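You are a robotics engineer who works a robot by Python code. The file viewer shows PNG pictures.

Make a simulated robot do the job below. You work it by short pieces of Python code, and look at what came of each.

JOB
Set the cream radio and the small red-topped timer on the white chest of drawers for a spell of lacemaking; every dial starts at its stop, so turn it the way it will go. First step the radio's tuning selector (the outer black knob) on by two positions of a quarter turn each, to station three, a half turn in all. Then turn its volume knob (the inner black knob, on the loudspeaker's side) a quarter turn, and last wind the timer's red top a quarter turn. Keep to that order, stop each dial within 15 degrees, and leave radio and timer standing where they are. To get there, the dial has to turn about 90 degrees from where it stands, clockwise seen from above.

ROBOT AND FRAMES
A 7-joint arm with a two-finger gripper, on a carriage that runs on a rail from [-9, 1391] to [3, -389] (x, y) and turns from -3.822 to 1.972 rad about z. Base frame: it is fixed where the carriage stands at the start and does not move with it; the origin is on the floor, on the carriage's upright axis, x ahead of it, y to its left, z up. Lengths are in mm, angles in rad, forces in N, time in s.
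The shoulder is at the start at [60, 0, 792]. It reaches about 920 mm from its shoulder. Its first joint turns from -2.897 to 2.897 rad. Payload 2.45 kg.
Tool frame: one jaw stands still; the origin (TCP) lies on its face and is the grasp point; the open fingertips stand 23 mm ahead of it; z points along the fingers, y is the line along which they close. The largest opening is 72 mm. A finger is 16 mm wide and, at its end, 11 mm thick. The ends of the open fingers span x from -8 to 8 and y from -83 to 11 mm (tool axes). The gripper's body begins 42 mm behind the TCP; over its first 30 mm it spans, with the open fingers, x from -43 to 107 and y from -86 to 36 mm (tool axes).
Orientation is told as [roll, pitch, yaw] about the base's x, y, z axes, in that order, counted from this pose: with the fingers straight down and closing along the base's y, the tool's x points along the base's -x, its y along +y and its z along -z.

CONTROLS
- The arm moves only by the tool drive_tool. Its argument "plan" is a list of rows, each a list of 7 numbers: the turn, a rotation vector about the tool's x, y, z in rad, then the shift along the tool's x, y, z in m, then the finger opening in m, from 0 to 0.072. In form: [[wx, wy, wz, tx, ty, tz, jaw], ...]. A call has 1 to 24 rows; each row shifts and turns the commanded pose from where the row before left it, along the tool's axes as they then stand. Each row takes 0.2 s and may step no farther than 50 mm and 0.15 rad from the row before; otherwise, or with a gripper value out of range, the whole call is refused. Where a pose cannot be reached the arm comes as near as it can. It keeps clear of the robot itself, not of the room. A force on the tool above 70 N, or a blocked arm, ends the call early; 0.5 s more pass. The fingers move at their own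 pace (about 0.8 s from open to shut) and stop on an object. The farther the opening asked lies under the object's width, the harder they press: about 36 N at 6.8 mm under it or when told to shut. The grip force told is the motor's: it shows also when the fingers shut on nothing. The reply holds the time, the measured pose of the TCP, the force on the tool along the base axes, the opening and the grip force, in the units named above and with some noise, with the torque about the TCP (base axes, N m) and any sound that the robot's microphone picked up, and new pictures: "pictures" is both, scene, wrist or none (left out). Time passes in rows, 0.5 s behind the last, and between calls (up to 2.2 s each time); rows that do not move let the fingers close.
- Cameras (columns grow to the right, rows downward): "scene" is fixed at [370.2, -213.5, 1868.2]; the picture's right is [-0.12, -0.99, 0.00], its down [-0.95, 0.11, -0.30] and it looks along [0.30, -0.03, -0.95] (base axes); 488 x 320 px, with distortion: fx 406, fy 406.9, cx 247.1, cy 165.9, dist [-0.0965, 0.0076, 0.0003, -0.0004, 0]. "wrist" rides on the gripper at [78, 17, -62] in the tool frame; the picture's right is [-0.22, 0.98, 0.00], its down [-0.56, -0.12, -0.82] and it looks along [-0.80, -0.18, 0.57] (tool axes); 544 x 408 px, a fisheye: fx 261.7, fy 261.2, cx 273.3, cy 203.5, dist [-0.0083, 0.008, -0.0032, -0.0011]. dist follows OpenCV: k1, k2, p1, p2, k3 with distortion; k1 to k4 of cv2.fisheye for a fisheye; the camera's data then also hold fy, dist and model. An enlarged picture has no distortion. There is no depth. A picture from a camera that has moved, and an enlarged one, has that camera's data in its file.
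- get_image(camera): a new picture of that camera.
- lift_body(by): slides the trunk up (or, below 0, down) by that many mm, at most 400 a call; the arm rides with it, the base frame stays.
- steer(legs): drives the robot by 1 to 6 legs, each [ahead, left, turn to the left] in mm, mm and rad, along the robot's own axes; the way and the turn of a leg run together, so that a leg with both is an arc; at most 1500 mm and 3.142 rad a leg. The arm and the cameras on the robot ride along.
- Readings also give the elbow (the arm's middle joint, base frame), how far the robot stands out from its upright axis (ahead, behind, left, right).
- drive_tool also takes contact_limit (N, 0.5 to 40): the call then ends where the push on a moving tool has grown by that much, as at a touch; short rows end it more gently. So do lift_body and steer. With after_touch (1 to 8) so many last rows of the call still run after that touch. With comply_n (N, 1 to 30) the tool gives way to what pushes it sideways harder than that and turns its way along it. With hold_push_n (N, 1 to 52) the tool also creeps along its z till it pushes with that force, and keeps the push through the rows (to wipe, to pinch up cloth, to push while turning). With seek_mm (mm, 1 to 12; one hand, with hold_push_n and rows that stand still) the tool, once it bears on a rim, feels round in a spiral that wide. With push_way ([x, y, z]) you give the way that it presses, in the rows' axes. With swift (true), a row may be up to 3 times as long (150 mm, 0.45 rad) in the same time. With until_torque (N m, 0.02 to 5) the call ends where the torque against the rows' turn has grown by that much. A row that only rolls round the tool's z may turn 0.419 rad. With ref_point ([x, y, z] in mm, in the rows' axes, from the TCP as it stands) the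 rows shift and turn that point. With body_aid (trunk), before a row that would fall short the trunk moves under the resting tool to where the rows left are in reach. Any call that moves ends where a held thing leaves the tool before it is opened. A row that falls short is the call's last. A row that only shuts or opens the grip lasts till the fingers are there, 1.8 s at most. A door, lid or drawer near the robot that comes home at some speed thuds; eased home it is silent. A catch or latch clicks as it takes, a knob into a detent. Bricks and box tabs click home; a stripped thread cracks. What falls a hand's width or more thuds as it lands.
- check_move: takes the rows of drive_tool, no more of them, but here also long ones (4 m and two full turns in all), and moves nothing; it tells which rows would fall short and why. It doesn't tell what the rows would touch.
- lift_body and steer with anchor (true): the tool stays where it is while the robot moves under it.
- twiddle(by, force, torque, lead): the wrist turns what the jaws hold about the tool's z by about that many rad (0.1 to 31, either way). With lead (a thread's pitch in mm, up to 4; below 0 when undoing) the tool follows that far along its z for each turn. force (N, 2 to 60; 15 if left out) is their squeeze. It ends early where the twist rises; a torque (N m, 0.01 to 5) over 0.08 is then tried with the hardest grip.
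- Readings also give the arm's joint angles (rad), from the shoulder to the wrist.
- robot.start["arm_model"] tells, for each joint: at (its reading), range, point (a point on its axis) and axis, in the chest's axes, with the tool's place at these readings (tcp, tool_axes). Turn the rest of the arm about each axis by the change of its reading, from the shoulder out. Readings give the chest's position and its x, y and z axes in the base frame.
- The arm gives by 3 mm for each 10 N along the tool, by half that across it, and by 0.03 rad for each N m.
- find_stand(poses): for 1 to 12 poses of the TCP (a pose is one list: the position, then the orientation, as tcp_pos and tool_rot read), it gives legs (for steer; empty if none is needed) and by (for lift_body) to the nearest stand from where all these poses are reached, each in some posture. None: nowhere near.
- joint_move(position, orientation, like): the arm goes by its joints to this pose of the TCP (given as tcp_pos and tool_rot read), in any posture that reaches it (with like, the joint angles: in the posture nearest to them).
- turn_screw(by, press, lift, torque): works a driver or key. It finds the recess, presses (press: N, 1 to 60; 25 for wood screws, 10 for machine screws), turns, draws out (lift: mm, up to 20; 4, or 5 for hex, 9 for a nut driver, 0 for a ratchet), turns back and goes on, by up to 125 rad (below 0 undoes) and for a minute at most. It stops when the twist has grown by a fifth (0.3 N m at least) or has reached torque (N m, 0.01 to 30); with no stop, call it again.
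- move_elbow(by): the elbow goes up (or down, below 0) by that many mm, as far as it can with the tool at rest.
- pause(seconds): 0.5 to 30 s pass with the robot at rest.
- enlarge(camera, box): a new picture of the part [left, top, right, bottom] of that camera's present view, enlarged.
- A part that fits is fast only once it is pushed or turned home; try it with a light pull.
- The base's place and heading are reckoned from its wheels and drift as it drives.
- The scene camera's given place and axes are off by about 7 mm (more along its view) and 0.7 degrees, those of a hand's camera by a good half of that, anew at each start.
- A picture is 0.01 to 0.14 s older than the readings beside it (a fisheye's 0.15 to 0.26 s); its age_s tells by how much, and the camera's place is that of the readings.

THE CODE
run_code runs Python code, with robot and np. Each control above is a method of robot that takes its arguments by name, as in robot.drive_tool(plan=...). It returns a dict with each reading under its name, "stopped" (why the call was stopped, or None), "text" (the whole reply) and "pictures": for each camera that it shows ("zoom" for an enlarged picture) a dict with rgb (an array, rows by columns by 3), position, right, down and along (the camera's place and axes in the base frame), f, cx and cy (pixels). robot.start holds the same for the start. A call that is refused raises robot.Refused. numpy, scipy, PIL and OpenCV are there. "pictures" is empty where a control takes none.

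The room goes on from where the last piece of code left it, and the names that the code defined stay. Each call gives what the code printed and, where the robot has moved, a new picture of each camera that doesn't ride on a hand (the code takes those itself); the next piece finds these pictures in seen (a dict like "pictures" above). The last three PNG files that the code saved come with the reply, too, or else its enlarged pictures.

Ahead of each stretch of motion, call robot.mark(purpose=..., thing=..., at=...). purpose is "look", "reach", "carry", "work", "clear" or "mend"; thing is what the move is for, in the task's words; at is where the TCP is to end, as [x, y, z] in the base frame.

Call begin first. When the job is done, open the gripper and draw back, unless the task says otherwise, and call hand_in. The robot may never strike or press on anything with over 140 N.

Request:
begin()

```text
The code runs in /workdir/runs/start0.
clock: 0.0
tcp_pos: [108.2, -376.0, 1060.9]
tool_rot: [0.0, 0.001, -0.001]
force: [0.4, 0.6, 0.1]
torque: [0.01, 0.02, 0.0]
width: 71.8
grip_force: 0.0
joint angles: [1.271, 0.044, -0.182, 1.501, -0.628, 1.95, -2.087]
elbow: [71.7, -54.9, 1194.5]
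trunk travel left (down, up): [-275.0, 315.0]
robot x, y, heading: [-2.6, -4.2, 0.003]
stands out: [218.0, 228.0, 1601.0, 600.0]
chest position: [1.0, 0.4, 792.1]
chest axes: [[1.0, 0.0, 0.0], [0.0, 1.0, 0.0], [0.0, 0.0, 1.0]]
at 0 s; pictures: scene
```

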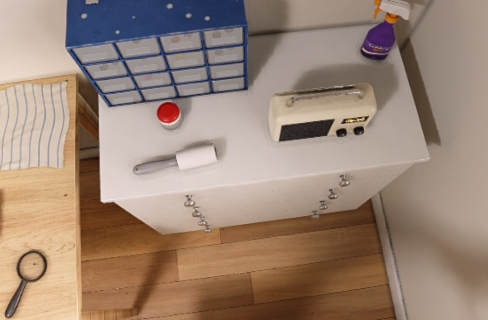

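```python
import numpy as np, cv2, json
from PIL import Image
s=robot.start
for k,v in s.items():
    if k not in('pictures','text'): print(k,v)
for k,v in s['pictures'].items():
    print(k,{a:b for a,b in v.items() if a!='rgb'})
z1=robot.enlarge(camera='scene',box=[260,70,390,160])
z2=robot.enlarge(camera='scene',box=[135,85,205,145])
w=robot.get_image(camera='wrist')
print(z1['text']); print(z2['text']); print(w['text'])
for n,p in(('z1',z1['pictures']['zoom']),('z2',z2['pictures']['zoom']),('w0',w['pictures']['wrist'])):
    Image.fromarray(p['rgb']).save(n+'.png'); print(n,p['rgb'].shape,{a:b for a,b in p.items() if a!='rgb'})
```

```text
stopped None
clock 0.0
tcp_pos [108.2, -376.0, 1060.9]
tool_rot [0.0, 0.001, -0.001]
force [0.4, 0.6, 0.1]
torque [0.01, 0.02, 0.0]
width 71.8
grip_force 0.0
joint angles [1.271, 0.044, -0.182, 1.501, -0.628, 1.95, -2.087]
elbow [71.7, -54.9, 1194.5]
trunk travel left (down, up) [-275.0, 315.0]
robot x, y, heading [-2.6, -4.2, 0.003]
stands out [218.0, 228.0, 1601.0, 600.0]
chest position [1.0, 0.4, 792.1]
chest axes [[1.0, 0.0, 0.0], [0.0, 1.0, 0.0], [0.0, 0.0, 1.0]]
arm_model {'at': [1.2713, 0.04346, -0.18204, 1.50098, -0.62745, 1.94936, -2.08829], 'range': [[-2.86234, 2.86234], [-1.46608, 2.05949], [-2.56563, 2.56563], [0.03491, 2.56563], [-2.86234, 2.86234], [-2.86234, 2.86234], [-3.00197, 3.00197]], 'point': [[60.0, 0.0, -168.4], [60.0, 0.0, 0.0], [61.6, -5.1, 121.6], [69.7, -54.9, 403.9], [82.0, -156.8, 444.9], [107.9, -375.6, 450.9], [107.9, -375.6, 380.9]], 'axis': [[0.0, 0.0, -1.0], [0.9555, 0.295, 0.0], [0.0128, -0.0416, 0.9991], [0.9931, 0.1173, -0.0079], [0.1174, -0.9927, 0.0269], [0.7525, -0.4284, -0.5003], [-0.0002, -0.0001, -1.0]], 'slides': [False, False, False, False, False, False, False], 'tcp': [107.9, -375.6, 269.3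], 'tool_axes': [[-1.0, 0.0, 0.0002], [0.0, 1.0, -0.0001], [-0.0002, -0.0001, -1.0]]}
scene {'position': array([ 370.2, -213.5, 1868.2]), 'right': array([-0.1167, -0.9932,  0.    ]), 'down': array([-0.9479,  0.1113, -0.2986]), 'along': array([ 0.2966, -0.0348, -0.9544]), 'f': 406.0, 'cx': 247.1, 'cy': 165.9, 'fy': 406.9, 'dist': array([-0.0965,  0.0076,  0.0003, -0.0004,  0.    ]), 'model': 'radial', 'age_s': 0.076}
wrist {'position': array([  30.5, -357.3, 1123.1]), 'right': array([ 2.173e-01,  9.761e-01, -1.000e-04]), 'down': array([ 0.5605, -0.1248,  0.8187]), 'along': array([ 0.7991, -0.178 , -0.5743]), 'f': 261.7, 'cx': 273.3, 'cy': 203.5, 'fy': 261.2, 'dist': array([-0.0083,  0.008 , -0.0032, -0.0011]), 'model': 'fisheye', 'age_s': 0.207}
3.50 times; it has an f, cx and cy of its own
5.28 times; it has an f, cx and cy of its own
taken
z1 (321, 488, 3) {'position': array([ 370.2, -213.5, 1868.2]), 'right': array([-0.1167, -0.9932,  0.    ]), 'down': array([-0.9479,  0.1113, -0.2986]), 'along': array([ 0.2966, -0.0348, -0.9544]), 'f': 1422.7, 'cx': -33.9, 'cy': 341.6, 'age_s': 0.076}
z2 (321, 488, 3) {'position': array([ 370.2, -213.5, 1868.2]), 'right': array([-0.1167, -0.9932,  0.    ]), 'down': array([-0.9479,  0.1113, -0.2986]), 'along': array([ 0.2966, -0.0348, -0.9544]), 'f': 2145.4, 'cx': 654.6, 'cy': 431.6, 'age_s': 0.076}
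w0 (408, 544, 3) {'position': array([  30.5, -357.3, 1123.1]), 'right': array([ 2.173e-01,  9.761e-01, -1.000e-04]), 'down': array([ 0.5605, -0.1248,  0.8187]), 'along': array([ 0.7991, -0.178 , -0.5743]), 'f': 261.7, 'cx': 273.3, 'cy': 203.5, 'fy': 261.2, 'dist': array([-0.0083,  0.008 , -0.0032, -0.0011]), 'model': 'fisheye', 'age_s': 0.207}
at 0 s; pictures: z1.png, z2.png, w0.png
```

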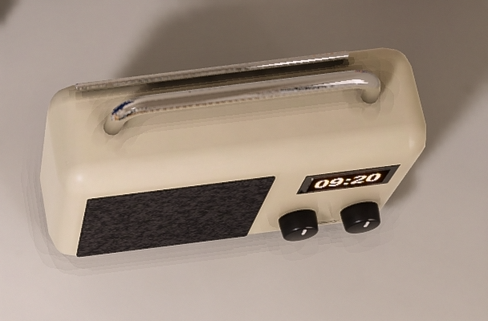

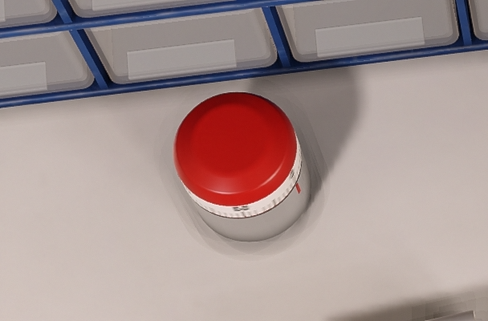

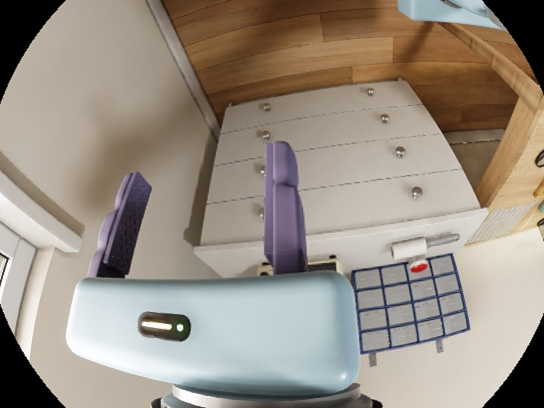

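```python
def ray(p,u,v):
    u=float(u);v=float(v)
    if 'dist' in p and p.get('dist') is not None and p.get('model'):
        K=np.array([[p['f'],0,p['cx']],[0,p.get('fy',p['f']),p['cy']],[0,0,1.]])
        pt=np.array([[[u,v]]],float)
        if p['model']=='fisheye':
            xd=(u-p['cx'])/p['f']; yd=(v-p['cy'])/p['fy']; rd=np.hypot(xd,yd); th=rd
            k=p['dist']
            for i in range(20):
                th=rd/(1+k[0]*th**2+k[1]*th**4+k[2]*th**6+k[3]*th**8)
            d=np.array([np.sin(th)*xd/rd,np.sin(th)*yd/rd,np.cos(th)])
        else:
            x,y=cv2.undistortPoints(pt,K,np.array(p['dist'],float))[0,0]; d=np.array([x,y,1.])
    else:
        d=np.array([(u-p['cx'])/p['f'],(v-p['cy'])/p.get('fy',p['f']),1.])
    d=d[0]*np.array(p['right'])+d[1]*np.array(p['down'])+d[2]*np.array(p['along'])
    return np.array(p['position'],float),d/np.linalg.norm(d)
def proj(p,X):
    d=np.array(X,float)-np.array(p['position'])
    c=np.array([d@p['right'],d@p['down'],d@p['along']])
    if p.get('model')=='fisheye':
        r=np.hypot(c[0],c[1]); th=np.arctan2(r,c[2]);k=p['dist']
        rd=th*(1+k[0]*th**2+k[1]*th**4+k[2]*th**6+k[3]*th**8)
        return np.array([p['cx']+p['f']*rd*c[0]/r,p['cy']+p['fy']*rd*c[1]/r])
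    x,y=c[:2]/c[2]
    if p.get('model')=='radial':
        k1,k2,p1,p2,k3=p['dist'];r2=x*x+y*y;f=1+k1*r2+k2*r2**2+k3*r2**3
        x,y=x*f+2*p1*x*y+p2*(r2+2*x*x),y*f+p1*(r2+2*y*y)+2*p2*x*y
    return np.array([p['cx']+p['f']*x,p['cy']+p.get('fy',p['f'])*y])
def tri(*rs):
    A=np.zeros((3,3));b=np.zeros(3)
    for o,d in rs:
        M=np.eye(3)-np.outer(d,d);A+=M;b+=M@o
    X=np.linalg.solve(A,b)
    return X,[float(np.linalg.norm(np.cross(X-o,d))) for o,d in rs]
def onz(r,z):
    o,d=r;return o+d*(z-o[2])/d[2]
def onplane(r,P,n):
    o,d=r;return o+d*((np.array(P)-o)@n)/(d@n)
np.set_printoptions(precision=3,suppress=True)
S0=s['pictures']['scene'];W0=w['pictures']['wrist'];Z1=z1['pictures']['zoom'];Z2=z2['pictures']['zoom']
def zoom(cam,box,name):
    r=robot.enlarge(camera=cam,box=box);p=r['pictures']['zoom'];Image.fromarray(p['rgb']).save(name+'.png');print(name,r['text'],p['rgb'].shape);return p
WZ1=zoom('wrist',[380,195,500,285],'wz1')
WZ2=zoom('wrist',[245,230,355,300],'wz2')
Image.fromarray(cv2.resize(S0['rgb'],None,fx=3,fy=3,interpolation=cv2.INTER_CUBIC)).save('s0.png')
```

```text
wz1 2.55 times; it has an f, cx and cy of its own (544, 544, 3)
wz2 4.58 times; it has an f, cx and cy of its own (544, 544, 3)
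at 0 s; pictures: wz1.png, wz2.png, s0.png
```

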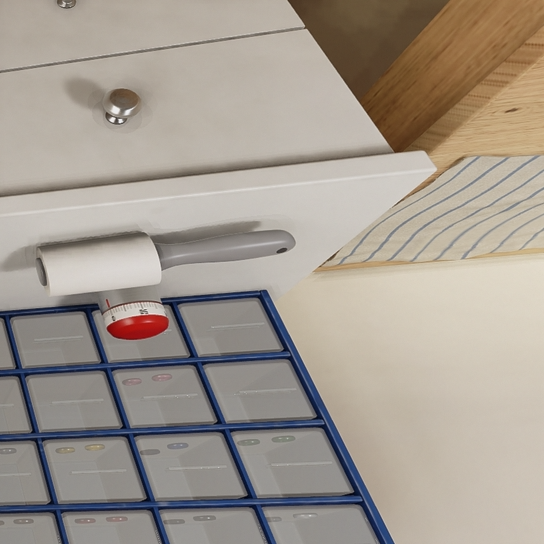

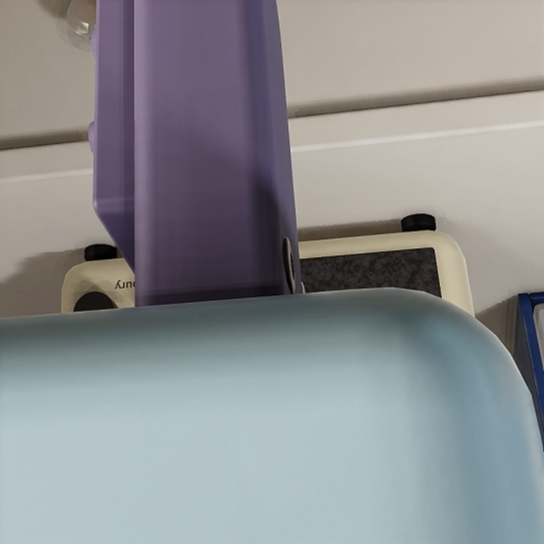

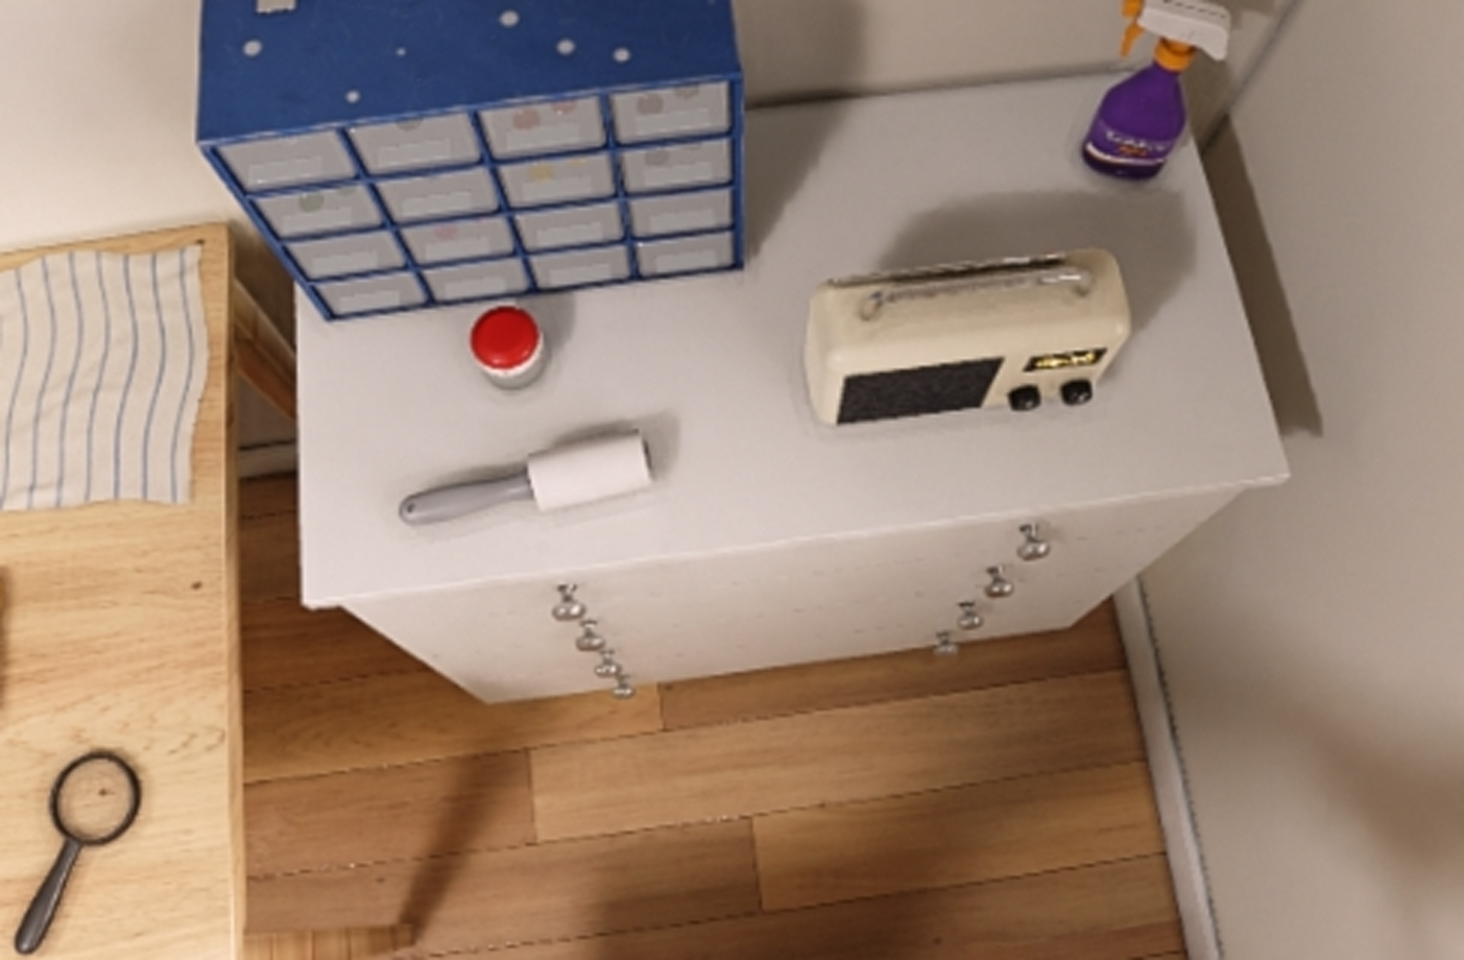

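```python
def S3(u,v): return ray(S0,(u+.5)/3-.5,(v+.5)/3-.5)
print('chest FL',tri(S3(303,603),ray(WZ1,436,169)))
print('chest FR',tri(S3(1289,475),ray(W0,194,250)))
print('timer top',tri(ray(Z2,235,145),ray(WZ1,138,328)))
print('roller hole',tri(S3(410,509),ray(WZ1,282,250)))
print('cab BL',tri(S3(329,320),ray(WZ1,266,291)))
print('cab BR',tri(S3(743,268),ray(WZ2,519,294)))
print('speaker BL',tri(ray(Z1,77,256),ray(WZ2,435,247)))
print('drawer knob',tri(S3(568,607),ray(WZ1,121,102)))
for z in (780,800,820,840,860):
    print(z,[onz(S3(*q),z) for q in((303,603),(1289,475),(1185,70))])
ZA=zoom('scene',[322,105,382,147],'za')
ZB=zoom('scene',[265,105,345,155],'zb')
```

```text
chest FL (array([646.992, 150.397, 812.762]), [0.27674049504540227, 0.2767404950453552])
chest FR (array([ 666.815, -756.397,  802.938]), [9.392787902061842, 9.392787902061805])
timer top (array([856.868, -52.144, 867.81 ]), [3.4377575265285305, 3.4377575265284452])
roller hole (array([711.313,  42.033, 848.684]), [1.0230118061449656, 1.0230118061448599])
cab BL (array([922.038, 125.227, 813.729]), [2.8432845552402175, 2.8432845552404116])
cab BR (array([ 928.727, -274.751,  813.397]), [5.1894809000189035, 5.189480900018817])
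speaker BL (array([ 745.95 , -337.208,  844.206]), [6.313098529365928, 6.313098529365947])
drawer knob (array([639.908, -71.841, 707.929]), [2.842628763404936, 2.842628763404923])
780 [array([655.746, 161.454, 780.   ]), array([ 670.764, -778.164,  780.   ]), array([1134.749, -786.266,  780.   ])]
800 [array([650.497, 154.563, 800.   ]), array([ 665.24 , -767.786,  800.   ]), array([1120.697, -775.74 ,  800.   ])]
820 [array([645.249, 147.671, 820.   ]), array([ 659.716, -757.408,  820.   ]), array([1106.646, -765.213,  820.   ])]
840 [array([640.001, 140.78 , 840.   ]), array([ 654.192, -747.03 ,  840.   ]), array([1092.594, -754.686,  840.   ])]
860 [array([634.753, 133.889, 860.   ]), array([ 648.668, -736.652,  860.   ]), array([1078.542, -744.159,  860.   ])]
za 7.51 times; it has an f, cx and cy of its own (321, 488, 3)
zb 6.04 times; it has an f, cx and cy of its own (321, 488, 3)
at 0 s; pictures: za.png, zb.png
```

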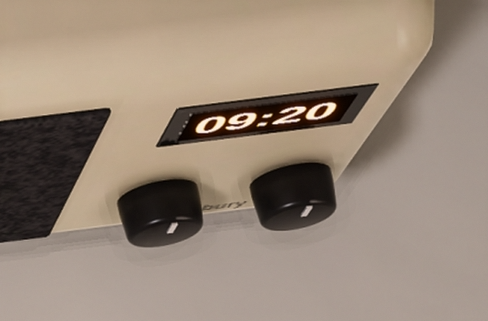

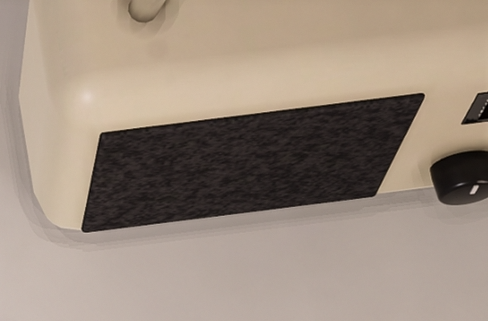

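```python
zs=840
A=onz(ray(ZB,82,232),zs);B=onz(ray(ZB,375,196),zs);print(A,B)
t=(B-A)/np.linalg.norm(B-A);n=np.array([t[1],-t[0],0]);print('t',t,'n',n, np.degrees(np.arctan2(-n[1],-n[0])))
print('spk top',onplane(ray(ZB,101,133),A,n),onplane(ray(ZB,425,94),A,n))
print('disp',[onplane(ray(ZA,*q),A,n) for q in((176,108),(380,83),(353,123),(156,147))])
for h in (14,18,22):
    print(h,'knob faces',[onplane(ray(ZA,*q),A+n*h,n) for q in((164,232),(298,215))])
    print('  edges',[onplane(ray(ZA,*q),A+n*h,n) for q in((127,240),(202,225),(262,222),(335,208))])
print('knob base top',[onplane(ray(ZA,*q),A,n) for q in((162,180),(294,163))])
print('knob base sides',[onplane(ray(ZA,*q),A,n) for q in((118,203),(198,187),(249,188),(331,170))])
print('wrist knob', onplane(ray(WZ2,93,292),A+n*18,n),onplane(ray(WZ2,100,246),A+n*-10,n),onplane(ray(WZ2,418,215),A+n*-10,n))
m=s['arm_model']
```

```text
[ 747.996 -343.713  840.   ] [ 749.742 -477.033  840.   ]
t [ 0.013 -1.     0.   ] n [-1.    -0.013  0.   ] 0.750252486559243
spk top [ 747.987 -343.027  952.673] [ 749.731 -476.185  952.347]
disp [array([ 750.029, -498.898,  946.685]), array([ 750.924, -567.233,  946.885]), array([ 750.928, -567.588,  914.256]), array([ 750.037, -499.52 ,  914.267])]
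14 knob faces [array([ 736.175, -510.143,  868.128]), array([ 736.802, -558.068,  868.661])]
  edges [array([ 736.011, -497.665,  864.584]), array([ 736.345, -523.186,  870.508]), array([ 736.642, -545.83 ,  866.017]), array([ 736.967, -570.654,  871.168])]
18 knob faces [array([ 732.131, -506.865,  879.177]), array([ 732.752, -554.261,  879.703])]
  edges [array([ 731.97 , -494.526,  875.672]), array([ 732.3  , -519.764,  881.531]), array([ 732.594, -542.158,  877.089]), array([ 732.915, -566.708,  882.183])]
22 knob faces [array([ 728.088, -503.588,  890.226]), array([ 728.702, -550.454,  890.746])]
  edges [array([ 727.928, -491.386,  886.76 ]), array([ 728.255, -516.343,  892.553]), array([ 728.545, -538.487,  888.161]), array([ 728.863, -562.763,  893.198])]
knob base top [array([ 750.158, -508.806,  882.519]), array([ 750.77 , -555.507,  883.347])]
knob base sides [array([ 750.002, -496.895,  865.189]), array([ 750.361, -524.256,  871.352]), array([ 750.625, -544.41 ,  864.133]), array([ 750.984, -571.86 ,  872.057])]
wrist knob [ 732.582 -541.239  859.144] [ 760.626 -544.481  817.712] [ 757.922 -337.964  816.47 ]
at 0 s; pictures: none, as the robot has not moved
```

```python
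from scipy.spatial.transform import Rotation as Rot
from scipy.optimize import least_squares
R0=np.diag([-1.,1,-1])
def rpy2R(r): return Rot.from_euler('xyz',r).as_matrix()@R0
def R2rpy(R): return Rot.from_matrix(R@R0.T).as_euler('xyz')
q0=np.array(m['at']);PT=np.array(m['point']);AX=np.array(m['axis']);AX/=np.linalg.norm(AX,axis=1)[:,None];RG=np.array(m['range'])
def fk(q,chest=(0,0,792.),head=0.):
    R=np.eye(3);t=np.zeros(3);pts=[]
    for i in range(7):
        pts.append(R@PT[i]+t)
        Ri=Rot.from_rotvec(AX[i]*(q[i]-q0[i])).as_matrix();ti=PT[i]-Ri@PT[i]
        t=R@ti+t;R=R@Ri
    H=Rot.from_euler('z',head).as_matrix()
    return H@(R@np.array(m['tcp'])+t)+chest,H@R@np.array(m['tool_axes']).T,np.array(pts)@H.T+chest
print(fk(q0)[0])
# walls
print('skirting',[onz(S3(*q),0) for q in((1113,600),(1150,780),(1188,955))])
print('wall top of skirting',[onz(S3(*q),80) for q in((1140,580),(1222,955))])
print('table',[onz(S3(*q),750) for q in((228,225),(244,930))])
# finger overlay
Rt=rpy2R(s['tool_rot']);pt=np.array(s['tcp_pos'])
F1=zoom('wrist',[250,130,320,200],'f1');F2=zoom('wrist',[95,160,175,240],'f2')
def overlay(p,pts,name,col=(0,255,0)):
    im=p['rgb'].copy()
    for X in pts:
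        u=proj(p,X)
        if np.all(np.abs(u)<5000): cv2.circle(im,(int(round(u[0])),int(round(u[1]))),2,col,-1)
    Image.fromarray(im).save(name+'.png')
fp=[pt+Rt@np.array([x,y,z]) for x in(-8,8) for y in(0,11,-72,-83) for z in(23,0)]
overlay(F1,fp,'f1');overlay(F2,fp,'f2')
overlay(W0,fp+[pt+Rt@np.array([x,y,z]) for x in(-43,43) for y in(36,-86) for z in(-42,-72)],'f3')
```

```text
[ 107.9 -375.6 1061.3]
skirting [array([ 716.025, -844.534,    0.   ]), array([ 433.766, -845.978,    0.   ]), array([ 175.324, -852.722,    0.   ])]
wall top of skirting [array([ 726.659, -865.45 ,   80.   ]), array([ 176.553, -874.255,   80.   ])]
table [array([1082.701,  251.72 ,  750.   ]), array([371.311, 232.35 , 750.   ])]
f1 7.45 times; it has an f, cx and cy of its own (544, 544, 3)
f2 4.85 times; it has an f, cx and cy of its own (544, 544, 3)
at 0 s; pictures: f1.png, f2.png, f3.png
```

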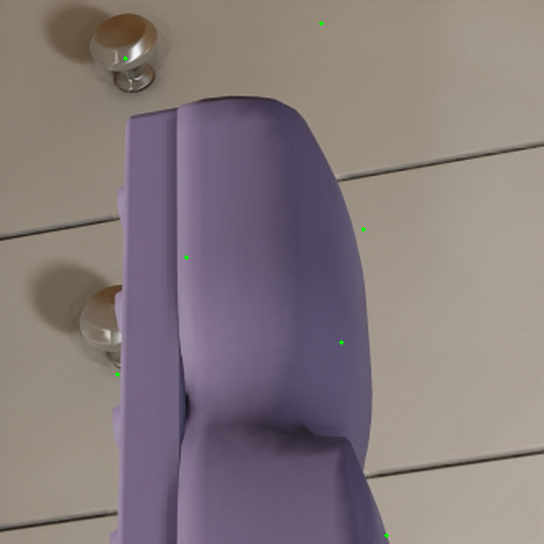

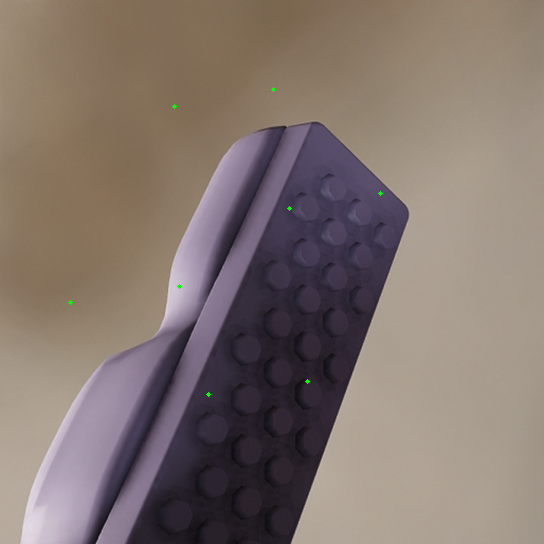

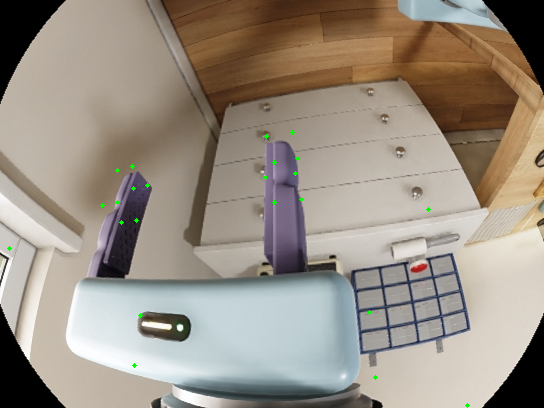

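```python
UP=np.array([0,0,1.])
def knobR(a,tau,roll):
    a=np.array(a,float);a/=np.linalg.norm(a);up=UP-a*(UP@a);up/=np.linalg.norm(up)
    t=np.radians(tau);z=a*np.cos(t)-up*np.sin(t);x=up*np.cos(t)+a*np.sin(t)
    return Rot.from_rotvec(a*np.radians(roll)).as_matrix()@np.column_stack([x,np.cross(z,x),z])
def timerR(tau,yaw):
    return Rot.from_euler('z',np.radians(yaw)).as_matrix()@knobR([1,0,0],tau,0)
def pose(G,R,g): return np.array(G)-R@np.array(g),R
def p6(P): return [float(v) for v in list(P[0])+list(R2rpy(P[1]))]
a=np.array([1,0.013,0])
KT=np.array([741,-558,868.]);KV=np.array([740.5,-510,868.]);TM=np.array([857,-52,856.])
kp=[pose(K,knobR(a,30,r),(0,-14,19)) for K in(KT,KV) for r in(-30,15,60)]
tp=[pose(TM,timerR(40,y),(0,-32,17)) for y in(45,0,-45)]
for nm,ps in(('knobs',kp),('timer',tp),('all',kp+tp)):
    print(nm,robot.find_stand(poses=[p6(P) for P in ps])['text'])
def ik(P,qi,chest,head=0.,wreg=0.02):
    def f(q):
        p,R,_=fk(q,chest,head)
        return np.r_[(p-P[0])/10,Rot.from_matrix(R@P[1].T).as_rotvec()*20,wreg*(q-qi)]
    r=least_squares(f,np.clip(qi,RG[:,0]+1e-3,RG[:,1]-1e-3),bounds=(RG[:,0],RG[:,1]))
    return r.x,np.linalg.norm(r.fun[:6])
for yc,zc in((-200,942),(-300,942),(-380,792)):
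    print('stand',yc,zc)
    q=np.array([0.5,0.9,0,1.0,0,0.8,1.0])
    for P in kp+tp:
        q,e=ik(P,q,np.array([0,yc,zc]));print(q,round(e,2),fk(q,np.array([0,yc,zc]))[2][3].round())
print('sill',onplane(ray(W0,80,243),[0,-830,0],np.array([0,1.,0])),onplane(ray(W0,5,180),[0,-830,0],np.array([0,1.,0])))
```

```text
knobs legs: [[2.5, -368.4, 0.0]]
by: 0.0
timer legs: None
by: None
all legs: None
by: None
stand -200 942
[ 0.983  1.044  0.755  1.444  0.311 -0.302  1.721] 0.0 [ 284. -489. 1122.]
[1.048 1.159 0.825 1.205 0.392 0.355 1.866] 0.0 [ 275. -517. 1080.]
[1.052 1.338 0.867 0.969 0.462 0.872 2.131] 0.0 [ 284. -533. 1011.]
[ 0.901  0.971  0.677  1.558  0.292 -0.414  1.908] 0.0 [ 297. -461. 1146.]
[1.066 1.14  0.909 1.362 0.373 0.181 1.957] 0.0 [ 269. -517. 1090.]
[1.104 1.33  0.996 1.177 0.483 0.656 2.145] 0.0 [ 268. -542. 1018.]
[ 0.149  1.258  0.611  0.69  -0.073  0.751  1.961] 0.0 [ 455. -237. 1037.]
[-0.347  1.028 -0.354  1.145  0.466  0.18   2.922] 0.0 [ 409.  -88. 1121.]
[-0.555  1.885 -2.566  1.074  1.509  1.769  3.002] 5.31 [407.  -9. 847.]
stand -300 942
[ 0.817  0.92   0.64   1.655  0.379 -0.527  1.967] 0.0 [ 310. -534. 1163.]
[1.055 1.12  0.961 1.495 0.422 0.016 2.005] 0.0 [ 272. -611. 1099.]
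[1.127 1.339 1.094 1.346 0.545 0.454 2.137] 0.0 [ 262. -646. 1018.]
[ 0.806  0.927  0.737  1.728  0.556 -0.658  1.858] 0.0 [ 315. -529. 1163.]
[ 1.04   1.119  1.022  1.6    0.586 -0.139  1.924] 0.0 [ 277. -606. 1101.]
[1.126 1.349 1.157 1.476 0.696 0.29  2.045] 0.0 [ 263. -646. 1016.]
[-0.049  1.29   0.482  0.563 -0.028  0.739  2.09 ] 0.0 [ 458. -263. 1022.]
[-0.599  1.168 -0.703  0.979  0.634  0.377  3.002] 0.0 [ 392. -104. 1074.]
[-0.656  1.849 -2.566  1.006  1.475  1.803  3.002] 8.39 [389. -73. 861.]
stand -380 792
[ 0.501  0.559  0.332  1.657  0.646 -0.255  1.912] 0.0 [ 282. -487. 1117.]
[0.862 0.708 0.737 1.547 0.822 0.169 1.943] 0.0 [ 265. -580. 1082.]
[1.023 0.924 0.948 1.501 1.038 0.478 2.036] 0.0 [ 262. -652. 1019.]
[ 0.58   0.576  0.576  1.702  1.012 -0.436  1.597] 0.0 [ 279. -498. 1115.]
[0.82  0.678 0.772 1.621 1.141 0.058 1.719] 0.0 [ 268. -564. 1091.]
[0.981 0.884 0.954 1.595 1.32  0.408 1.825] 0.0 [ 268. -635. 1032.]
[-0.242  1.236  0.351  0.212 -0.159  1.016  2.279] 2.32 [ 441. -273.  891.]
[-0.583  1.417 -2.209  0.42   1.567  1.294  3.002] 0.4 [ 409. -187.  877.]
[-0.716  1.586 -2.566  0.804  1.325  1.844  3.002] 10.6 [ 380. -129.  818.]
sill [ 332.242 -830.     943.456] [ 123.337 -830.     940.225]
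at 0 s; pictures: scene
```

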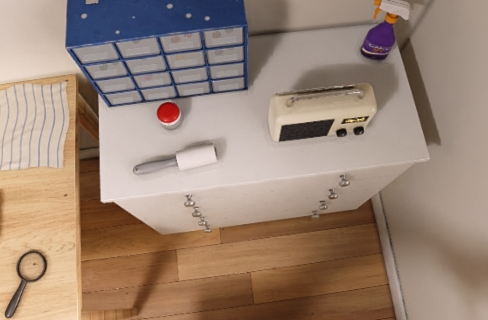

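```python
for tau in (20,25,30,35,40,50):
    for ys in((45,0,-45),(35,-10,-55),(25,-20,-65),(45,),(0,),(-45,)):
        ps=[pose(TM,timerR(tau,y),(0,-32,17)) for y in ys]
        print(tau,ys,robot.find_stand(poses=[p6(P) for P in ps])['text'].replace('\n',' '))
```

```text
20 (45, 0, -45) legs: [[1.0, -143.4, 0.0]] by: 100.0
20 (35, -10, -55) legs: [] by: 100.0
20 (25, -20, -65) legs: [[-0.5, 69.9, 0.0]] by: 100.0
20 (45,) legs: [[1.0, -143.4, 0.0]] by: 100.0
20 (0,) legs: [] by: 100.0
20 (-45,) legs: [] by: 100.0
25 (45, 0, -45) legs: [[1.0, -143.4, 0.0]] by: 100.0
25 (35, -10, -55) legs: [] by: 100.0
25 (25, -20, -65) legs: [[-0.5, 69.9, 0.0]] by: 100.0
25 (45,) legs: [[1.0, -143.4, 0.0]] by: 100.0
25 (0,) legs: [] by: 100.0
25 (-45,) legs: [] by: 100.0
30 (45, 0, -45) legs: None by: None
30 (35, -10, -55) legs: [[0.5, -68.4, 0.0]] by: 100.0
30 (25, -20, -65) legs: [[-0.5, 69.9, 0.0]] by: 200.0
30 (45,) legs: None by: None
30 (0,) legs: [] by: 100.0
30 (-45,) legs: [] by: 100.0
35 (45, 0, -45) legs: None by: None
35 (35, -10, -55) legs: [[0.5, -68.4, 0.0]] by: 200.0
35 (25, -20, -65) legs: None by: None
35 (45,) legs: None by: None
35 (0,) legs: [] by: 100.0
35 (-45,) legs: [] by: 100.0
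40 (45, 0, -45) legs: None by: None
40 (35, -10, -55) legs: [[0.5, -68.4, 0.0]] by: 200.0
40 (25, -20, -65) legs: None by: None
40 (45,) legs: None by: None
40 (0,) legs: [] by: 200.0
40 (-45,) legs: [] by: 200.0
50 (45, 0, -45) legs: None by: None
50 (35, -10, -55) legs: None by: None
50 (25, -20, -65) legs: None by: None
50 (45,) legs: None by: None
50 (0,) legs: [] by: 200.0
50 (-45,) legs: [] by: 200.0
at 0 s; pictures: scene
```

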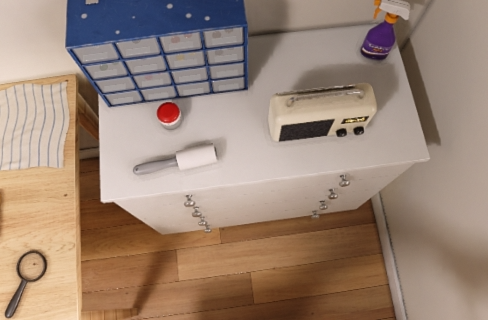

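```python
def ik3(P,qi,chest,j3,head=0.):
    def f(x):
        q=np.r_[x[:2],j3,x[2:]]
        p,R,_=fk(q,chest,head)
        return np.r_[(p-P[0])/10,Rot.from_matrix(R@P[1].T).as_rotvec()*20]
    r=least_squares(f,np.r_[qi[:2],qi[3:]])
    return np.r_[r.x[:2],j3,r.x[2:]],np.linalg.norm(r.fun)
def seq(ps,qi,chest,j3):
    q=np.array(qi,float)
    for P in ps:
        q,e=ik3(P,q,np.array(chest,float),j3);print('  ',q.round(2),round(e,2),fk(q,np.array(chest,float))[2][3].round())
kp=[pose(KT,knobR(a,30,r),(0,-14,19)) for r in(-30,-7,15,38,60)]
tp=[pose(TM,timerR(35,y),(0,-32,17)) for y in(35,12,-10,-32,-55)]
for ch in([0,-280,992],[0,-370,992]):
  for qi in([0.4,0.8,0,1.4,0,-0.5,1.0],[0.4,0.8,0,1.4,2.5,0.5,-1.5],[0.4,0.8,0,1.4,-2.5,0.5,-1.5]):
    print(ch,qi);seq(kp,qi,ch,0.)
for ch in([0,-70,992],[0,0,992]):
  for qi in([0.0,1.2,0,0.6,0,0.5,1.0],[0.0,1.2,0,0.6,0,-0.5,1.0]):
    print(ch,qi);seq(tp,qi,ch,0.)
```

```text
[0, -280, 992] [0.4, 0.8, 0, 1.4, 0, -0.5, 1.0]
   [ 0.45  0.92  0.    1.62 -0.16 -0.62  2.91] 0.0 [ 373. -429. 1207.]
   [ 0.51  0.94  0.    1.54 -0.73 -0.59  3.73] 0.0 [ 366. -450. 1201.]
   [ 0.56  0.99  0.    1.44 -1.06 -0.76  4.42] 0.0 [ 365. -472. 1183.]
   [ 0.61  1.07  0.    1.34 -1.13 -1.02  4.95] 0.0 [ 367. -493. 1154.]
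   [ 0.63  1.15  0.    1.26 -1.04 -1.27  5.35] 0.0 [ 371. -509. 1122.]
[0, -280, 992] [0.4, 0.8, 0, 1.4, 2.5, 0.5, -1.5]
   [ 0.45  0.92  0.    1.62  2.66  0.62 -0.55] 0.0 [ 373. -429. 1207.]
   [0.51 0.94 0.   1.54 2.11 0.59 0.29] 0.0 [ 366. -450. 1201.]
   [0.56 0.99 0.   1.44 1.68 0.76 0.89] 0.0 [ 365. -472. 1183.]
   [0.61 1.07 0.   1.34 1.47 1.02 1.26] 0.0 [ 367. -493. 1154.]
   [0.63 1.15 0.   1.26 1.39 1.27 1.5 ] 0.0 [ 371. -509. 1122.]
[0, -280, 992] [0.4, 0.8, 0, 1.4, -2.5, 0.5, -1.5]
   [ 0.45  0.92  0.    1.62 -3.62  0.62 -0.55] 0.0 [ 373. -429. 1207.]
   [ 0.51  0.94  0.    1.54 -4.18  0.59  0.29] 0.0 [ 366. -450. 1201.]
   [ 0.56  0.99  0.    1.44 -4.6   0.76  0.89] 0.0 [ 365. -472. 1183.]
   [ 0.61  1.07  0.    1.34 -4.82  1.02  1.26] 0.0 [ 367. -493. 1154.]
   [ 0.63  1.15  0.    1.26 -4.89  1.27  1.5 ] 0.0 [ 371. -509. 1122.]
[0, -370, 992] [0.4, 0.8, 0, 1.4, 0, -0.5, 1.0]
   [ 0.29  0.87  0.    1.75  0.14 -0.7   2.76] 0.0 [ 381. -466. 1224.]
   [ 0.36  0.88  0.    1.7  -0.38 -0.61  3.48] 0.0 [ 375. -489. 1222.]
   [ 0.42  0.91  0.    1.64 -0.77 -0.73  4.18] 0.0 [ 374. -512. 1209.]
   [ 0.48  0.98  0.    1.56 -0.91 -0.97  4.73] 0.0 [ 379. -535. 1185.]
   [ 0.51  1.06  0.    1.5  -0.86 -1.23  5.14] 0.0 [ 386. -552. 1156.]
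[0, -370, 992] [0.4, 0.8, 0, 1.4, 2.5, 0.5, -1.5]
   [ 0.29  0.87  0.    1.75  2.92  0.7  -0.75] 0.0 [ 381. -466. 1224.]
   [0.36 0.88 0.   1.7  2.44 0.61 0.03] 0.0 [ 375. -489. 1222.]
   [0.42 0.91 0.   1.64 1.99 0.73 0.66] 0.0 [ 374. -512. 1209.]
   [0.48 0.98 0.   1.56 1.72 0.97 1.07] 0.0 [ 379. -535. 1185.]
   [0.51 1.06 0.   1.5  1.6  1.23 1.32] 0.0 [ 386. -552. 1156.]
[0, -370, 992] [0.4, 0.8, 0, 1.4, -2.5, 0.5, -1.5]
   [ 0.29  0.87  0.    1.75 -3.36  0.7  -0.75] 0.0 [ 381. -466. 1224.]
   [ 0.36  0.88  0.    1.7  -3.84  0.61  0.03] 0.0 [ 375. -489. 1222.]
   [ 0.42  0.91  0.    1.64 -4.29  0.73  0.66] 0.0 [ 374. -512. 1209.]
   [ 0.48  0.98  0.    1.56 -4.56  0.97  1.07] 0.0 [ 379. -535. 1185.]
   [ 0.51  1.06  0.    1.5  -4.68  1.23  1.32] 0.0 [ 386. -552. 1156.]
[0, -70, 992] [0.0, 1.2, 0, 0.6, 0, 0.5, 1.0]
   [0.15 1.2  0.   0.91 1.06 0.74 1.27] 0.0 [ 448. -128. 1104.]
   [0.07 1.07 0.   1.2  1.82 0.28 1.01] 0.0 [ 434.  -97. 1152.]
   [-0.02  1.04  0.    1.29  0.94 -0.24  2.45] 0.0 [ 429.  -61. 1165.]
   [-0.12  1.08  0.    1.2   1.77 -0.63  2.11] 0.0 [ 433.  -25. 1151.]
   [-0.19  1.2   0.    0.91  2.28 -1.12  2.15] 0.0 [ 445.    6. 1103.]
[0, -70, 992] [0.0, 1.2, 0, 0.6, 0, -0.5, 1.0]
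   [0.15 1.2  0.   0.91 1.06 0.74 1.27] 0.0 [ 448. -128. 1104.]
   [0.07 1.07 0.   1.2  1.82 0.28 1.01] 0.0 [ 434.  -97. 1152.]
   [-0.02  1.04  0.    1.29  0.94 -0.24  2.45] 0.0 [ 429.  -61. 1165.]
   [-0.12  1.08  0.    1.2   1.77 -0.63  2.11] 0.0 [ 433.  -25. 1151.]
   [-0.19  1.2   0.    0.91  2.28 -1.12  2.15] 0.0 [ 445.    6. 1103.]
[0, 0, 992] [0.0, 1.2, 0, 0.6, 0, 0.5, 1.0]
   [0.25 1.25 0.   0.79 0.94 0.86 1.29] 0.0 [ 445.  -97. 1083.]
   [0.18 1.1  0.   1.15 1.57 0.37 1.15] 0.0 [ 433.  -68. 1143.]
   [ 0.09  1.04  0.    1.28  0.53 -0.18  2.76] 0.0 [ 429.  -32. 1163.]
   [-0.01  1.06  0.    1.23  1.65 -0.53  2.12] 0.0 [ 434.    4. 1155.]
   [-0.09  1.17  0.    0.98  2.18 -1.    2.12] 0.0 [ 447.   36. 1116.]
[0, 0, 992] [0.0, 1.2, 0, 0.6, 0, -0.5, 1.0]
   [0.25 1.25 0.   0.79 0.94 0.86 1.29] 0.0 [ 445.  -97. 1083.]
   [0.18 1.1  0.   1.15 1.57 0.37 1.15] 0.0 [ 433.  -68. 1143.]
   [ 0.09  1.04  0.    1.28  0.53 -0.18  2.76] 0.0 [ 429.  -32. 1163.]
   [-0.01  1.06  0.    1.23  1.65 -0.53  2.12] 0.0 [ 434.    4. 1155.]
   [-0.09  1.17  0.    0.98  2.18 -1.    2.12] 0.0 [ 447.   36. 1116.]
at 0 s; pictures: none, as the robot has not moved
```

```python
qs=np.array(s['joint angles'])
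box=np.array([[x,y,z] for x in(-43,107) for y in(-86,36) for z in(-42,-90)]+[[0,-83,23],[0,11,23]],float)
for ch in([0,-220,962],[0,-250,992]):
    ch=np.array(ch,float)
    print(ch);seq(kp,[0.4,0.8,0,1.4,2.5,0.5,-1.0],ch,0.)
    seq([pose(KV,knobR(a,30,r),(0,-14,19)) for r in(-30,15,60)],[0.4,0.8,0,1.4,2.5,0.5,-1.0],ch,0.)
    R=knobR(a,30,-30);Pst=(pose(KT,R,(0,-14,19))[0]-R[:,2]*130,R)
    q1,e=ik3(Pst,np.array([0.4,0.8,0,1.4,2.5,0.5,-1.0]),ch,0.);print('standoff',Pst[0],q1,e)
    for u in np.linspace(0,1,9):
        p,Rr,pts=fk(qs+(q1-qs)*u,ch);b=box@Rr.T+p
        print(round(u,2),p.round(),'box min',b.min(0).round(),'max',b.max(0).round(),'wrist',pts[5].round(),'z',Rr[:,2].round(2))
```

```text
[   0. -220.  962.]
   [ 0.54  0.92  0.    1.49  2.42  0.52 -0.3 ] 0.0 [ 357. -397. 1178.]
   [0.59 0.95 0.   1.39 1.78 0.57 0.6 ] 0.0 [ 352. -417. 1167.]
   [0.64 1.01 0.   1.27 1.42 0.79 1.13] 0.0 [ 352. -438. 1145.]
   [0.68 1.1  0.   1.15 1.27 1.07 1.45] 0.0 [ 354. -459. 1113.]
   [0.71 1.19 0.   1.05 1.24 1.31 1.68] 0.0 [ 357. -474. 1078.]
   [ 0.47  0.87  0.    1.6   2.61  0.56 -0.46] 0.0 [ 360. -371. 1193.]
   [0.58 0.95 0.   1.42 1.59 0.75 1.  ] 0.0 [ 355. -413. 1167.]
   [0.65 1.11 0.   1.24 1.35 1.27 1.57] 0.0 [ 363. -450. 1107.]
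standoff [ 611.647 -534.554  939.519] [ 0.603  0.626  0.     1.937  2.407  0.691 -0.439] 7.962335538305023e-11
0.0 [ 108. -596. 1231.] box min [   1. -682. 1208.] max [ 151. -560. 1321.] wrist [ 108. -596. 1413.] z [-0.  0. -1.]
0.12 [ 209. -606. 1193.] box min [  78. -701. 1163.] max [ 240. -566. 1294.] wrist [ 159. -619. 1366.] z [ 0.28  0.07 -0.96]
0.25 [ 307. -601. 1166.] box min [ 159. -708. 1125.] max [ 325. -549. 1271.] wrist [ 212. -631. 1318.] z [ 0.52  0.16 -0.84]
0.38 [ 394. -591. 1148.] box min [ 241. -705. 1073.] max [ 413. -518. 1249.] wrist [ 264. -631. 1268.] z [ 0.72  0.22 -0.66]
0.5 [ 469. -581. 1131.] box min [ 321. -686. 1036.] max [ 491. -487. 1220.] wrist [ 313. -621. 1217.] z [ 0.85  0.22 -0.47]
0.62 [ 528. -574. 1106.] box min [ 397. -651. 1019.] max [ 553. -469. 1178.] wrist [ 359. -600. 1165.] z [ 0.93  0.14 -0.33]
0.75 [ 573. -568. 1067.] box min [ 463. -618.  982.] max [ 598. -449. 1142.] wrist [ 398. -571. 1115.] z [ 0.96  0.01 -0.26]
0.88 [ 602. -557. 1011.] box min [ 489. -607.  932.] max [ 625. -410. 1122.] wrist [ 430. -534. 1066.] z [ 0.94 -0.13 -0.3 ]
1.0 [ 612. -535.  940.] box min [ 511. -575.  882.] max [ 632. -392. 1077.] wrist [ 454. -491. 1018.] z [ 0.87 -0.24 -0.43]
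[   0. -250.  992.]
   [ 0.49  0.94  0.    1.56  2.57  0.59 -0.46] 0.0 [ 369. -416. 1199.]
   [0.55 0.97 0.   1.47 1.98 0.59 0.39] 0.0 [ 363. -436. 1191.]
   [0.6  1.02 0.   1.36 1.58 0.78 0.97] 0.0 [ 362. -458. 1171.]
   [0.65 1.1  0.   1.25 1.38 1.04 1.33] 0.0 [ 363. -479. 1140.]
   [0.67 1.19 0.   1.15 1.32 1.29 1.57] 0.0 [ 367. -494. 1106.]
   [ 0.42  0.91  0.    1.65  2.72  0.64 -0.6 ] 0.0 [ 374. -389. 1212.]
   [0.54 0.97 0.   1.49 1.75 0.75 0.84] 0.0 [ 367. -432. 1189.]
   [0.61 1.13 0.   1.32 1.43 1.26 1.46] 0.0 [ 374. -470. 1130.]
standoff [ 611.647 -534.554  939.519] [ 0.549  0.661  0.     2.005  2.525  0.784 -0.587] 8.069784427878935e-11
0.0 [ 108. -626. 1261.] box min [   1. -712. 1238.] max [ 151. -590. 1351.] wrist [ 108. -626. 1443.] z [-0.  0. -1.]
0.12 [ 215. -632. 1219.] box min [  85. -729. 1188.] max [ 245. -595. 1321.] wrist [ 162. -650. 1392.] z [ 0.29  0.1  -0.95]
0.25 [ 316. -623. 1191.] box min [ 172. -733. 1146.] max [ 332. -574. 1296.] wrist [ 218. -661. 1339.] z [ 0.54  0.21 -0.81]
0.38 [ 406. -607. 1171.] box min [ 257. -725. 1090.] max [ 424. -538. 1271.] wrist [ 273. -659. 1284.] z [ 0.73  0.28 -0.62]
0.5 [ 481. -593. 1152.] box min [ 338. -702. 1053.] max [ 503. -503. 1238.] wrist [ 324. -644. 1228.] z [ 0.87  0.28 -0.42]
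0.62 [ 541. -584. 1124.] box min [ 411. -662. 1035.] max [ 565. -481. 1190.] wrist [ 369. -618. 1173.] z [ 0.94  0.19 -0.27]
0.75 [ 584. -575. 1079.] box min [ 477. -628.  995.] max [ 609. -455. 1154.] wrist [ 407. -582. 1119.] z [ 0.98  0.04 -0.22]
0.88 [ 609. -561. 1016.] box min [ 498. -611.  937.] max [ 632. -414. 1128.] wrist [ 435. -539. 1067.] z [ 0.95 -0.12 -0.28]
1.0 [ 612. -535.  940.] box min [ 511. -575.  882.] max [ 632. -392. 1077.] wrist [ 454. -491. 1018.] z [ 0.87 -0.24 -0.43]
at 0 s; pictures: none, as the robot has not moved
```

```python
log=[]
def show(r,keys=('stopped','clock','tcp_pos','tool_rot','force','torque','width','grip_force','joint angles','chest position')):
    log.append(r);print(r['text'])
R=knobR(a,30,-30);Pst=(pose(KT,R,(0,-14,19))[0]-R[:,2]*130,R)
robot.mark(purpose='reach',thing="radio's tuning selector",at=[float(v) for v in Pst[0]])
r=robot.steer(legs=[[0,-220,0]]);show(r)
r=robot.lift_body(by=170);show(r)
ch=np.array(r['chest position'])
q1,e=ik3(Pst,np.array([0.4,0.8,0,1.4,2.5,0.5,-1.0]),ch,0.);print(q1,e)
if r['stopped'] is None:
    r=robot.joint_move(position=p6(Pst)[:3],orientation=p6(Pst)[3:],like=[float(v) for v in q1]);show(r)
g=robot.get_image(camera='wrist');W1=g['pictures']['wrist'];Image.fromarray(W1['rgb']).save('w1.png')
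print(proj(W1,KT),proj(W1,KV))
```

```text
clock: 1.8
tcp_pos: [109.1, -591.1, 1062.5]
tool_rot: [0.0, 0.001, -0.003]
force: [0.3, -0.4, 0.5]
torque: [0.0, -0.01, 0.0]
width: 71.8
grip_force: 0.1
joint angles: [1.271, 0.044, -0.182, 1.501, -0.628, 1.95, -2.089]
elbow: [72.7, -270.7, 1198.2]
trunk travel left (down, up): [-275.0, 315.0]
robot x, y, heading: [2.7, -214.5, 0.005]
stands out: [218.0, 228.0, 1817.0, 462.0]
chest position: [1.2, -216.5, 791.8]
chest axes: [[1.0, -0.0025, 0.0], [0.0025, 1.0, 0.0], [0.0, 0.0, 1.0]]
clock: 4.4
tcp_pos: [108.4, -592.5, 1231.7]
tool_rot: [0.0, 0.001, -0.003]
force: [1.4, -0.4, -1.0]
torque: [0.02, 0.02, 0.03]
width: 71.8
grip_force: 0.1
joint angles: [1.265, 0.044, -0.188, 1.499, -0.628, 1.953, -2.089]
elbow: [72.4, -275.0, 1364.1]
trunk travel left (down, up): [-445.0, 145.0]
robot x, y, heading: [0.5, -215.8, -0.002]
stands out: [218.0, 228.0, 1818.0, 461.0]
chest position: [0.9, -215.9, 962.1]
chest axes: [[1.0, -0.0025, 0.0], [0.0025, 1.0, 0.0], [0.0, 0.0, 1.0]]
[ 0.611  0.628  0.     1.931  2.392  0.69  -0.429] 7.529693924182532e-11
clock: 10.9
tcp_pos: [611.0, -534.5, 940.8]
tool_rot: [0.86, 0.852, -2.41]
force: [-0.3, -1.0, 0.5]
torque: [-0.05, 0.01, -0.02]
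width: 71.8
grip_force: 0.1
joint angles: [0.571, 0.627, -0.052, 1.936, 2.365, 0.716, -0.396]
elbow: [288.3, -365.7, 1268.9]
trunk travel left (down, up): [-445.0, 145.0]
robot x, y, heading: [0.5, -215.7, -0.002]
stands out: [635.0, 228.0, 1818.0, 384.0]
chest position: [0.8, -215.7, 962.0]
chest axes: [[1.0, -0.0025, 0.0], [0.0025, 1.0, 0.0], [0.0, 0.0, 1.0]]
[256.772  51.079] [198.341  47.419]
at 11 s; pictures: scene, w1.png
```

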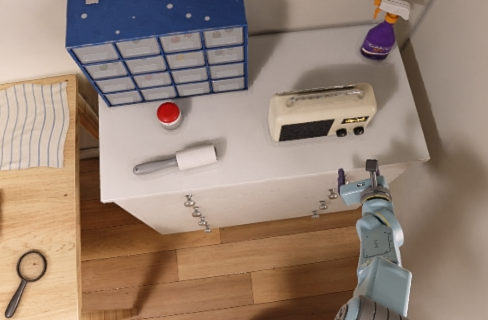

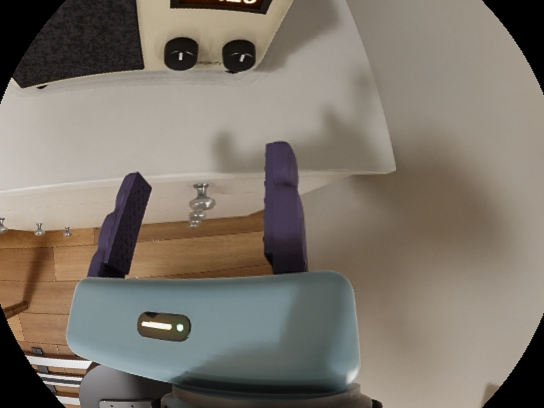

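```python
R1=log[-1]
A1=zoom('wrist',[155,15,270,90],'a1')
A2=zoom('wrist',[210,30,266,86],'a2')
A3=zoom('wrist',[153,25,209,81],'a3')
def camtool(p,r):
    Rt=rpy2R(r['tool_rot']);return Rt.T@(p['position']-np.array(r['tcp_pos'])),Rt.T@np.column_stack([p['right'],p['down'],p['along']])
print(camtool(W0,s));print(camtool(W1,R1));print(camtool(A1,R1)[0],camtool(A2,R1)[0])
print(g.keys())
```

```text
a1 3.49 times; it has an f, cx and cy of its own (544, 544, 3)
a2 6.46 times; it has an f, cx and cy of its own (544, 544, 3)
a3 5.46 times; it has an f, cx and cy of its own (544, 544, 3)
(array([ 77.781,  18.622, -62.122]), array([[-0.216, -0.56 , -0.8  ],
       [ 0.976, -0.124, -0.177],
       [-0.   , -0.819,  0.574]]))
(array([ 77.141,  16.892, -61.482]), array([[-0.217, -0.559, -0.8  ],
       [ 0.976, -0.125, -0.178],
       [-0.   , -0.82 ,  0.572]]))
[ 77.141  16.892 -61.482] [ 77.141  16.892 -61.482]
dict_keys(['stopped', 'text', 'taken', 'pictures'])
at 11 s; pictures: a1.png, a2.png, a3.png
```

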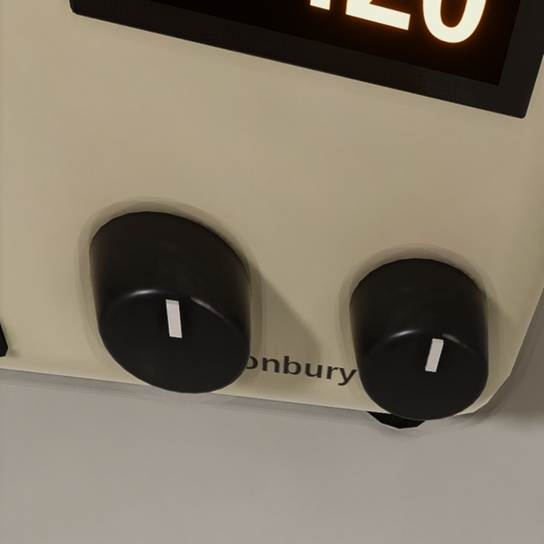

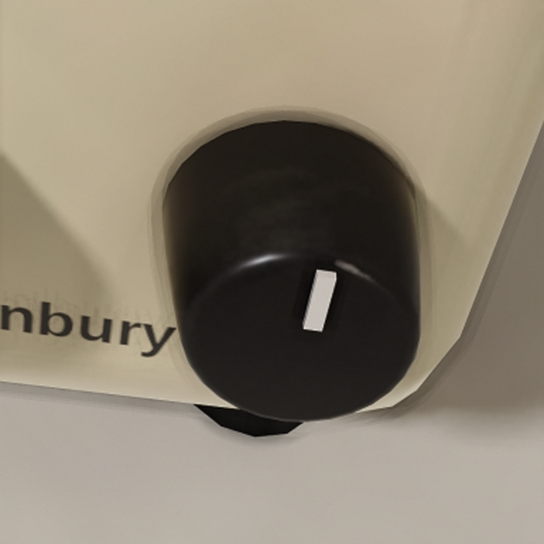

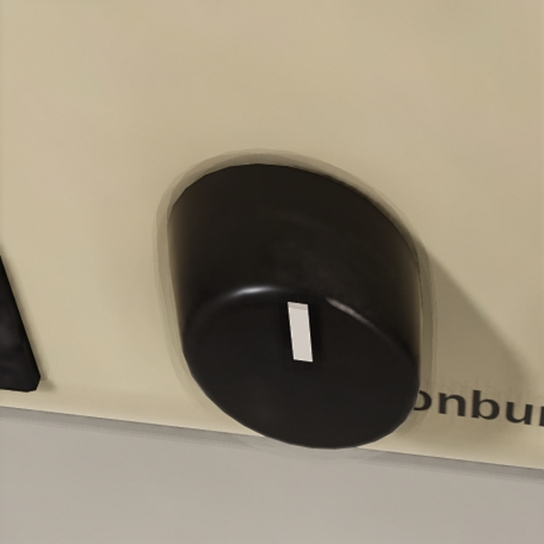

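```python
print('tune mark in',tri(ray(A2,313,330),ray(ZA,303,216)))
print('vol mark in',tri(ray(A3,303,360),ray(ZA,170,233)))
print('disp BL',tri(ray(A1,72,11),ray(ZA,156,147)),'BR',tri(ray(A1,525,118),ray(ZA,353,123)))
print('spk BR',tri(ray(A3,40,390),ray(ZB,375,196)))
# chest corner between both wrist views
C1=zoom('wrist',[365,145,420,200],'c1')
B1=zoom('wrist',[255,135,305,185],'b1')
B2=zoom('wrist',[112,165,162,215],'b2')
```

```text
tune mark in (array([ 735.878, -553.573,  862.905]), [7.846561613354612, 7.846561613354561])
vol mark in (array([ 726.597, -502.618,  877.593]), [7.89118948802406, 7.8911894880241285])
disp BL (array([ 746.405, -492.925,  911.534]), [7.984894600231895, 7.98489460023208]) BR (array([ 755.958, -564.842,  900.332]), [7.433982409040018, 7.433982409040175])
spk BR (array([ 740.164, -469.615,  849.32 ]), [7.242538684337366, 7.242538684337371])
c1 7.52 times; it has an f, cx and cy of its own (544, 544, 3)
b1 7.75 times; it has an f, cx and cy of its own (544, 544, 3)
b2 7.75 times; it has an f, cx and cy of its own (544, 544, 3)
at 11 s; pictures: c1.png, b1.png, b2.png
```

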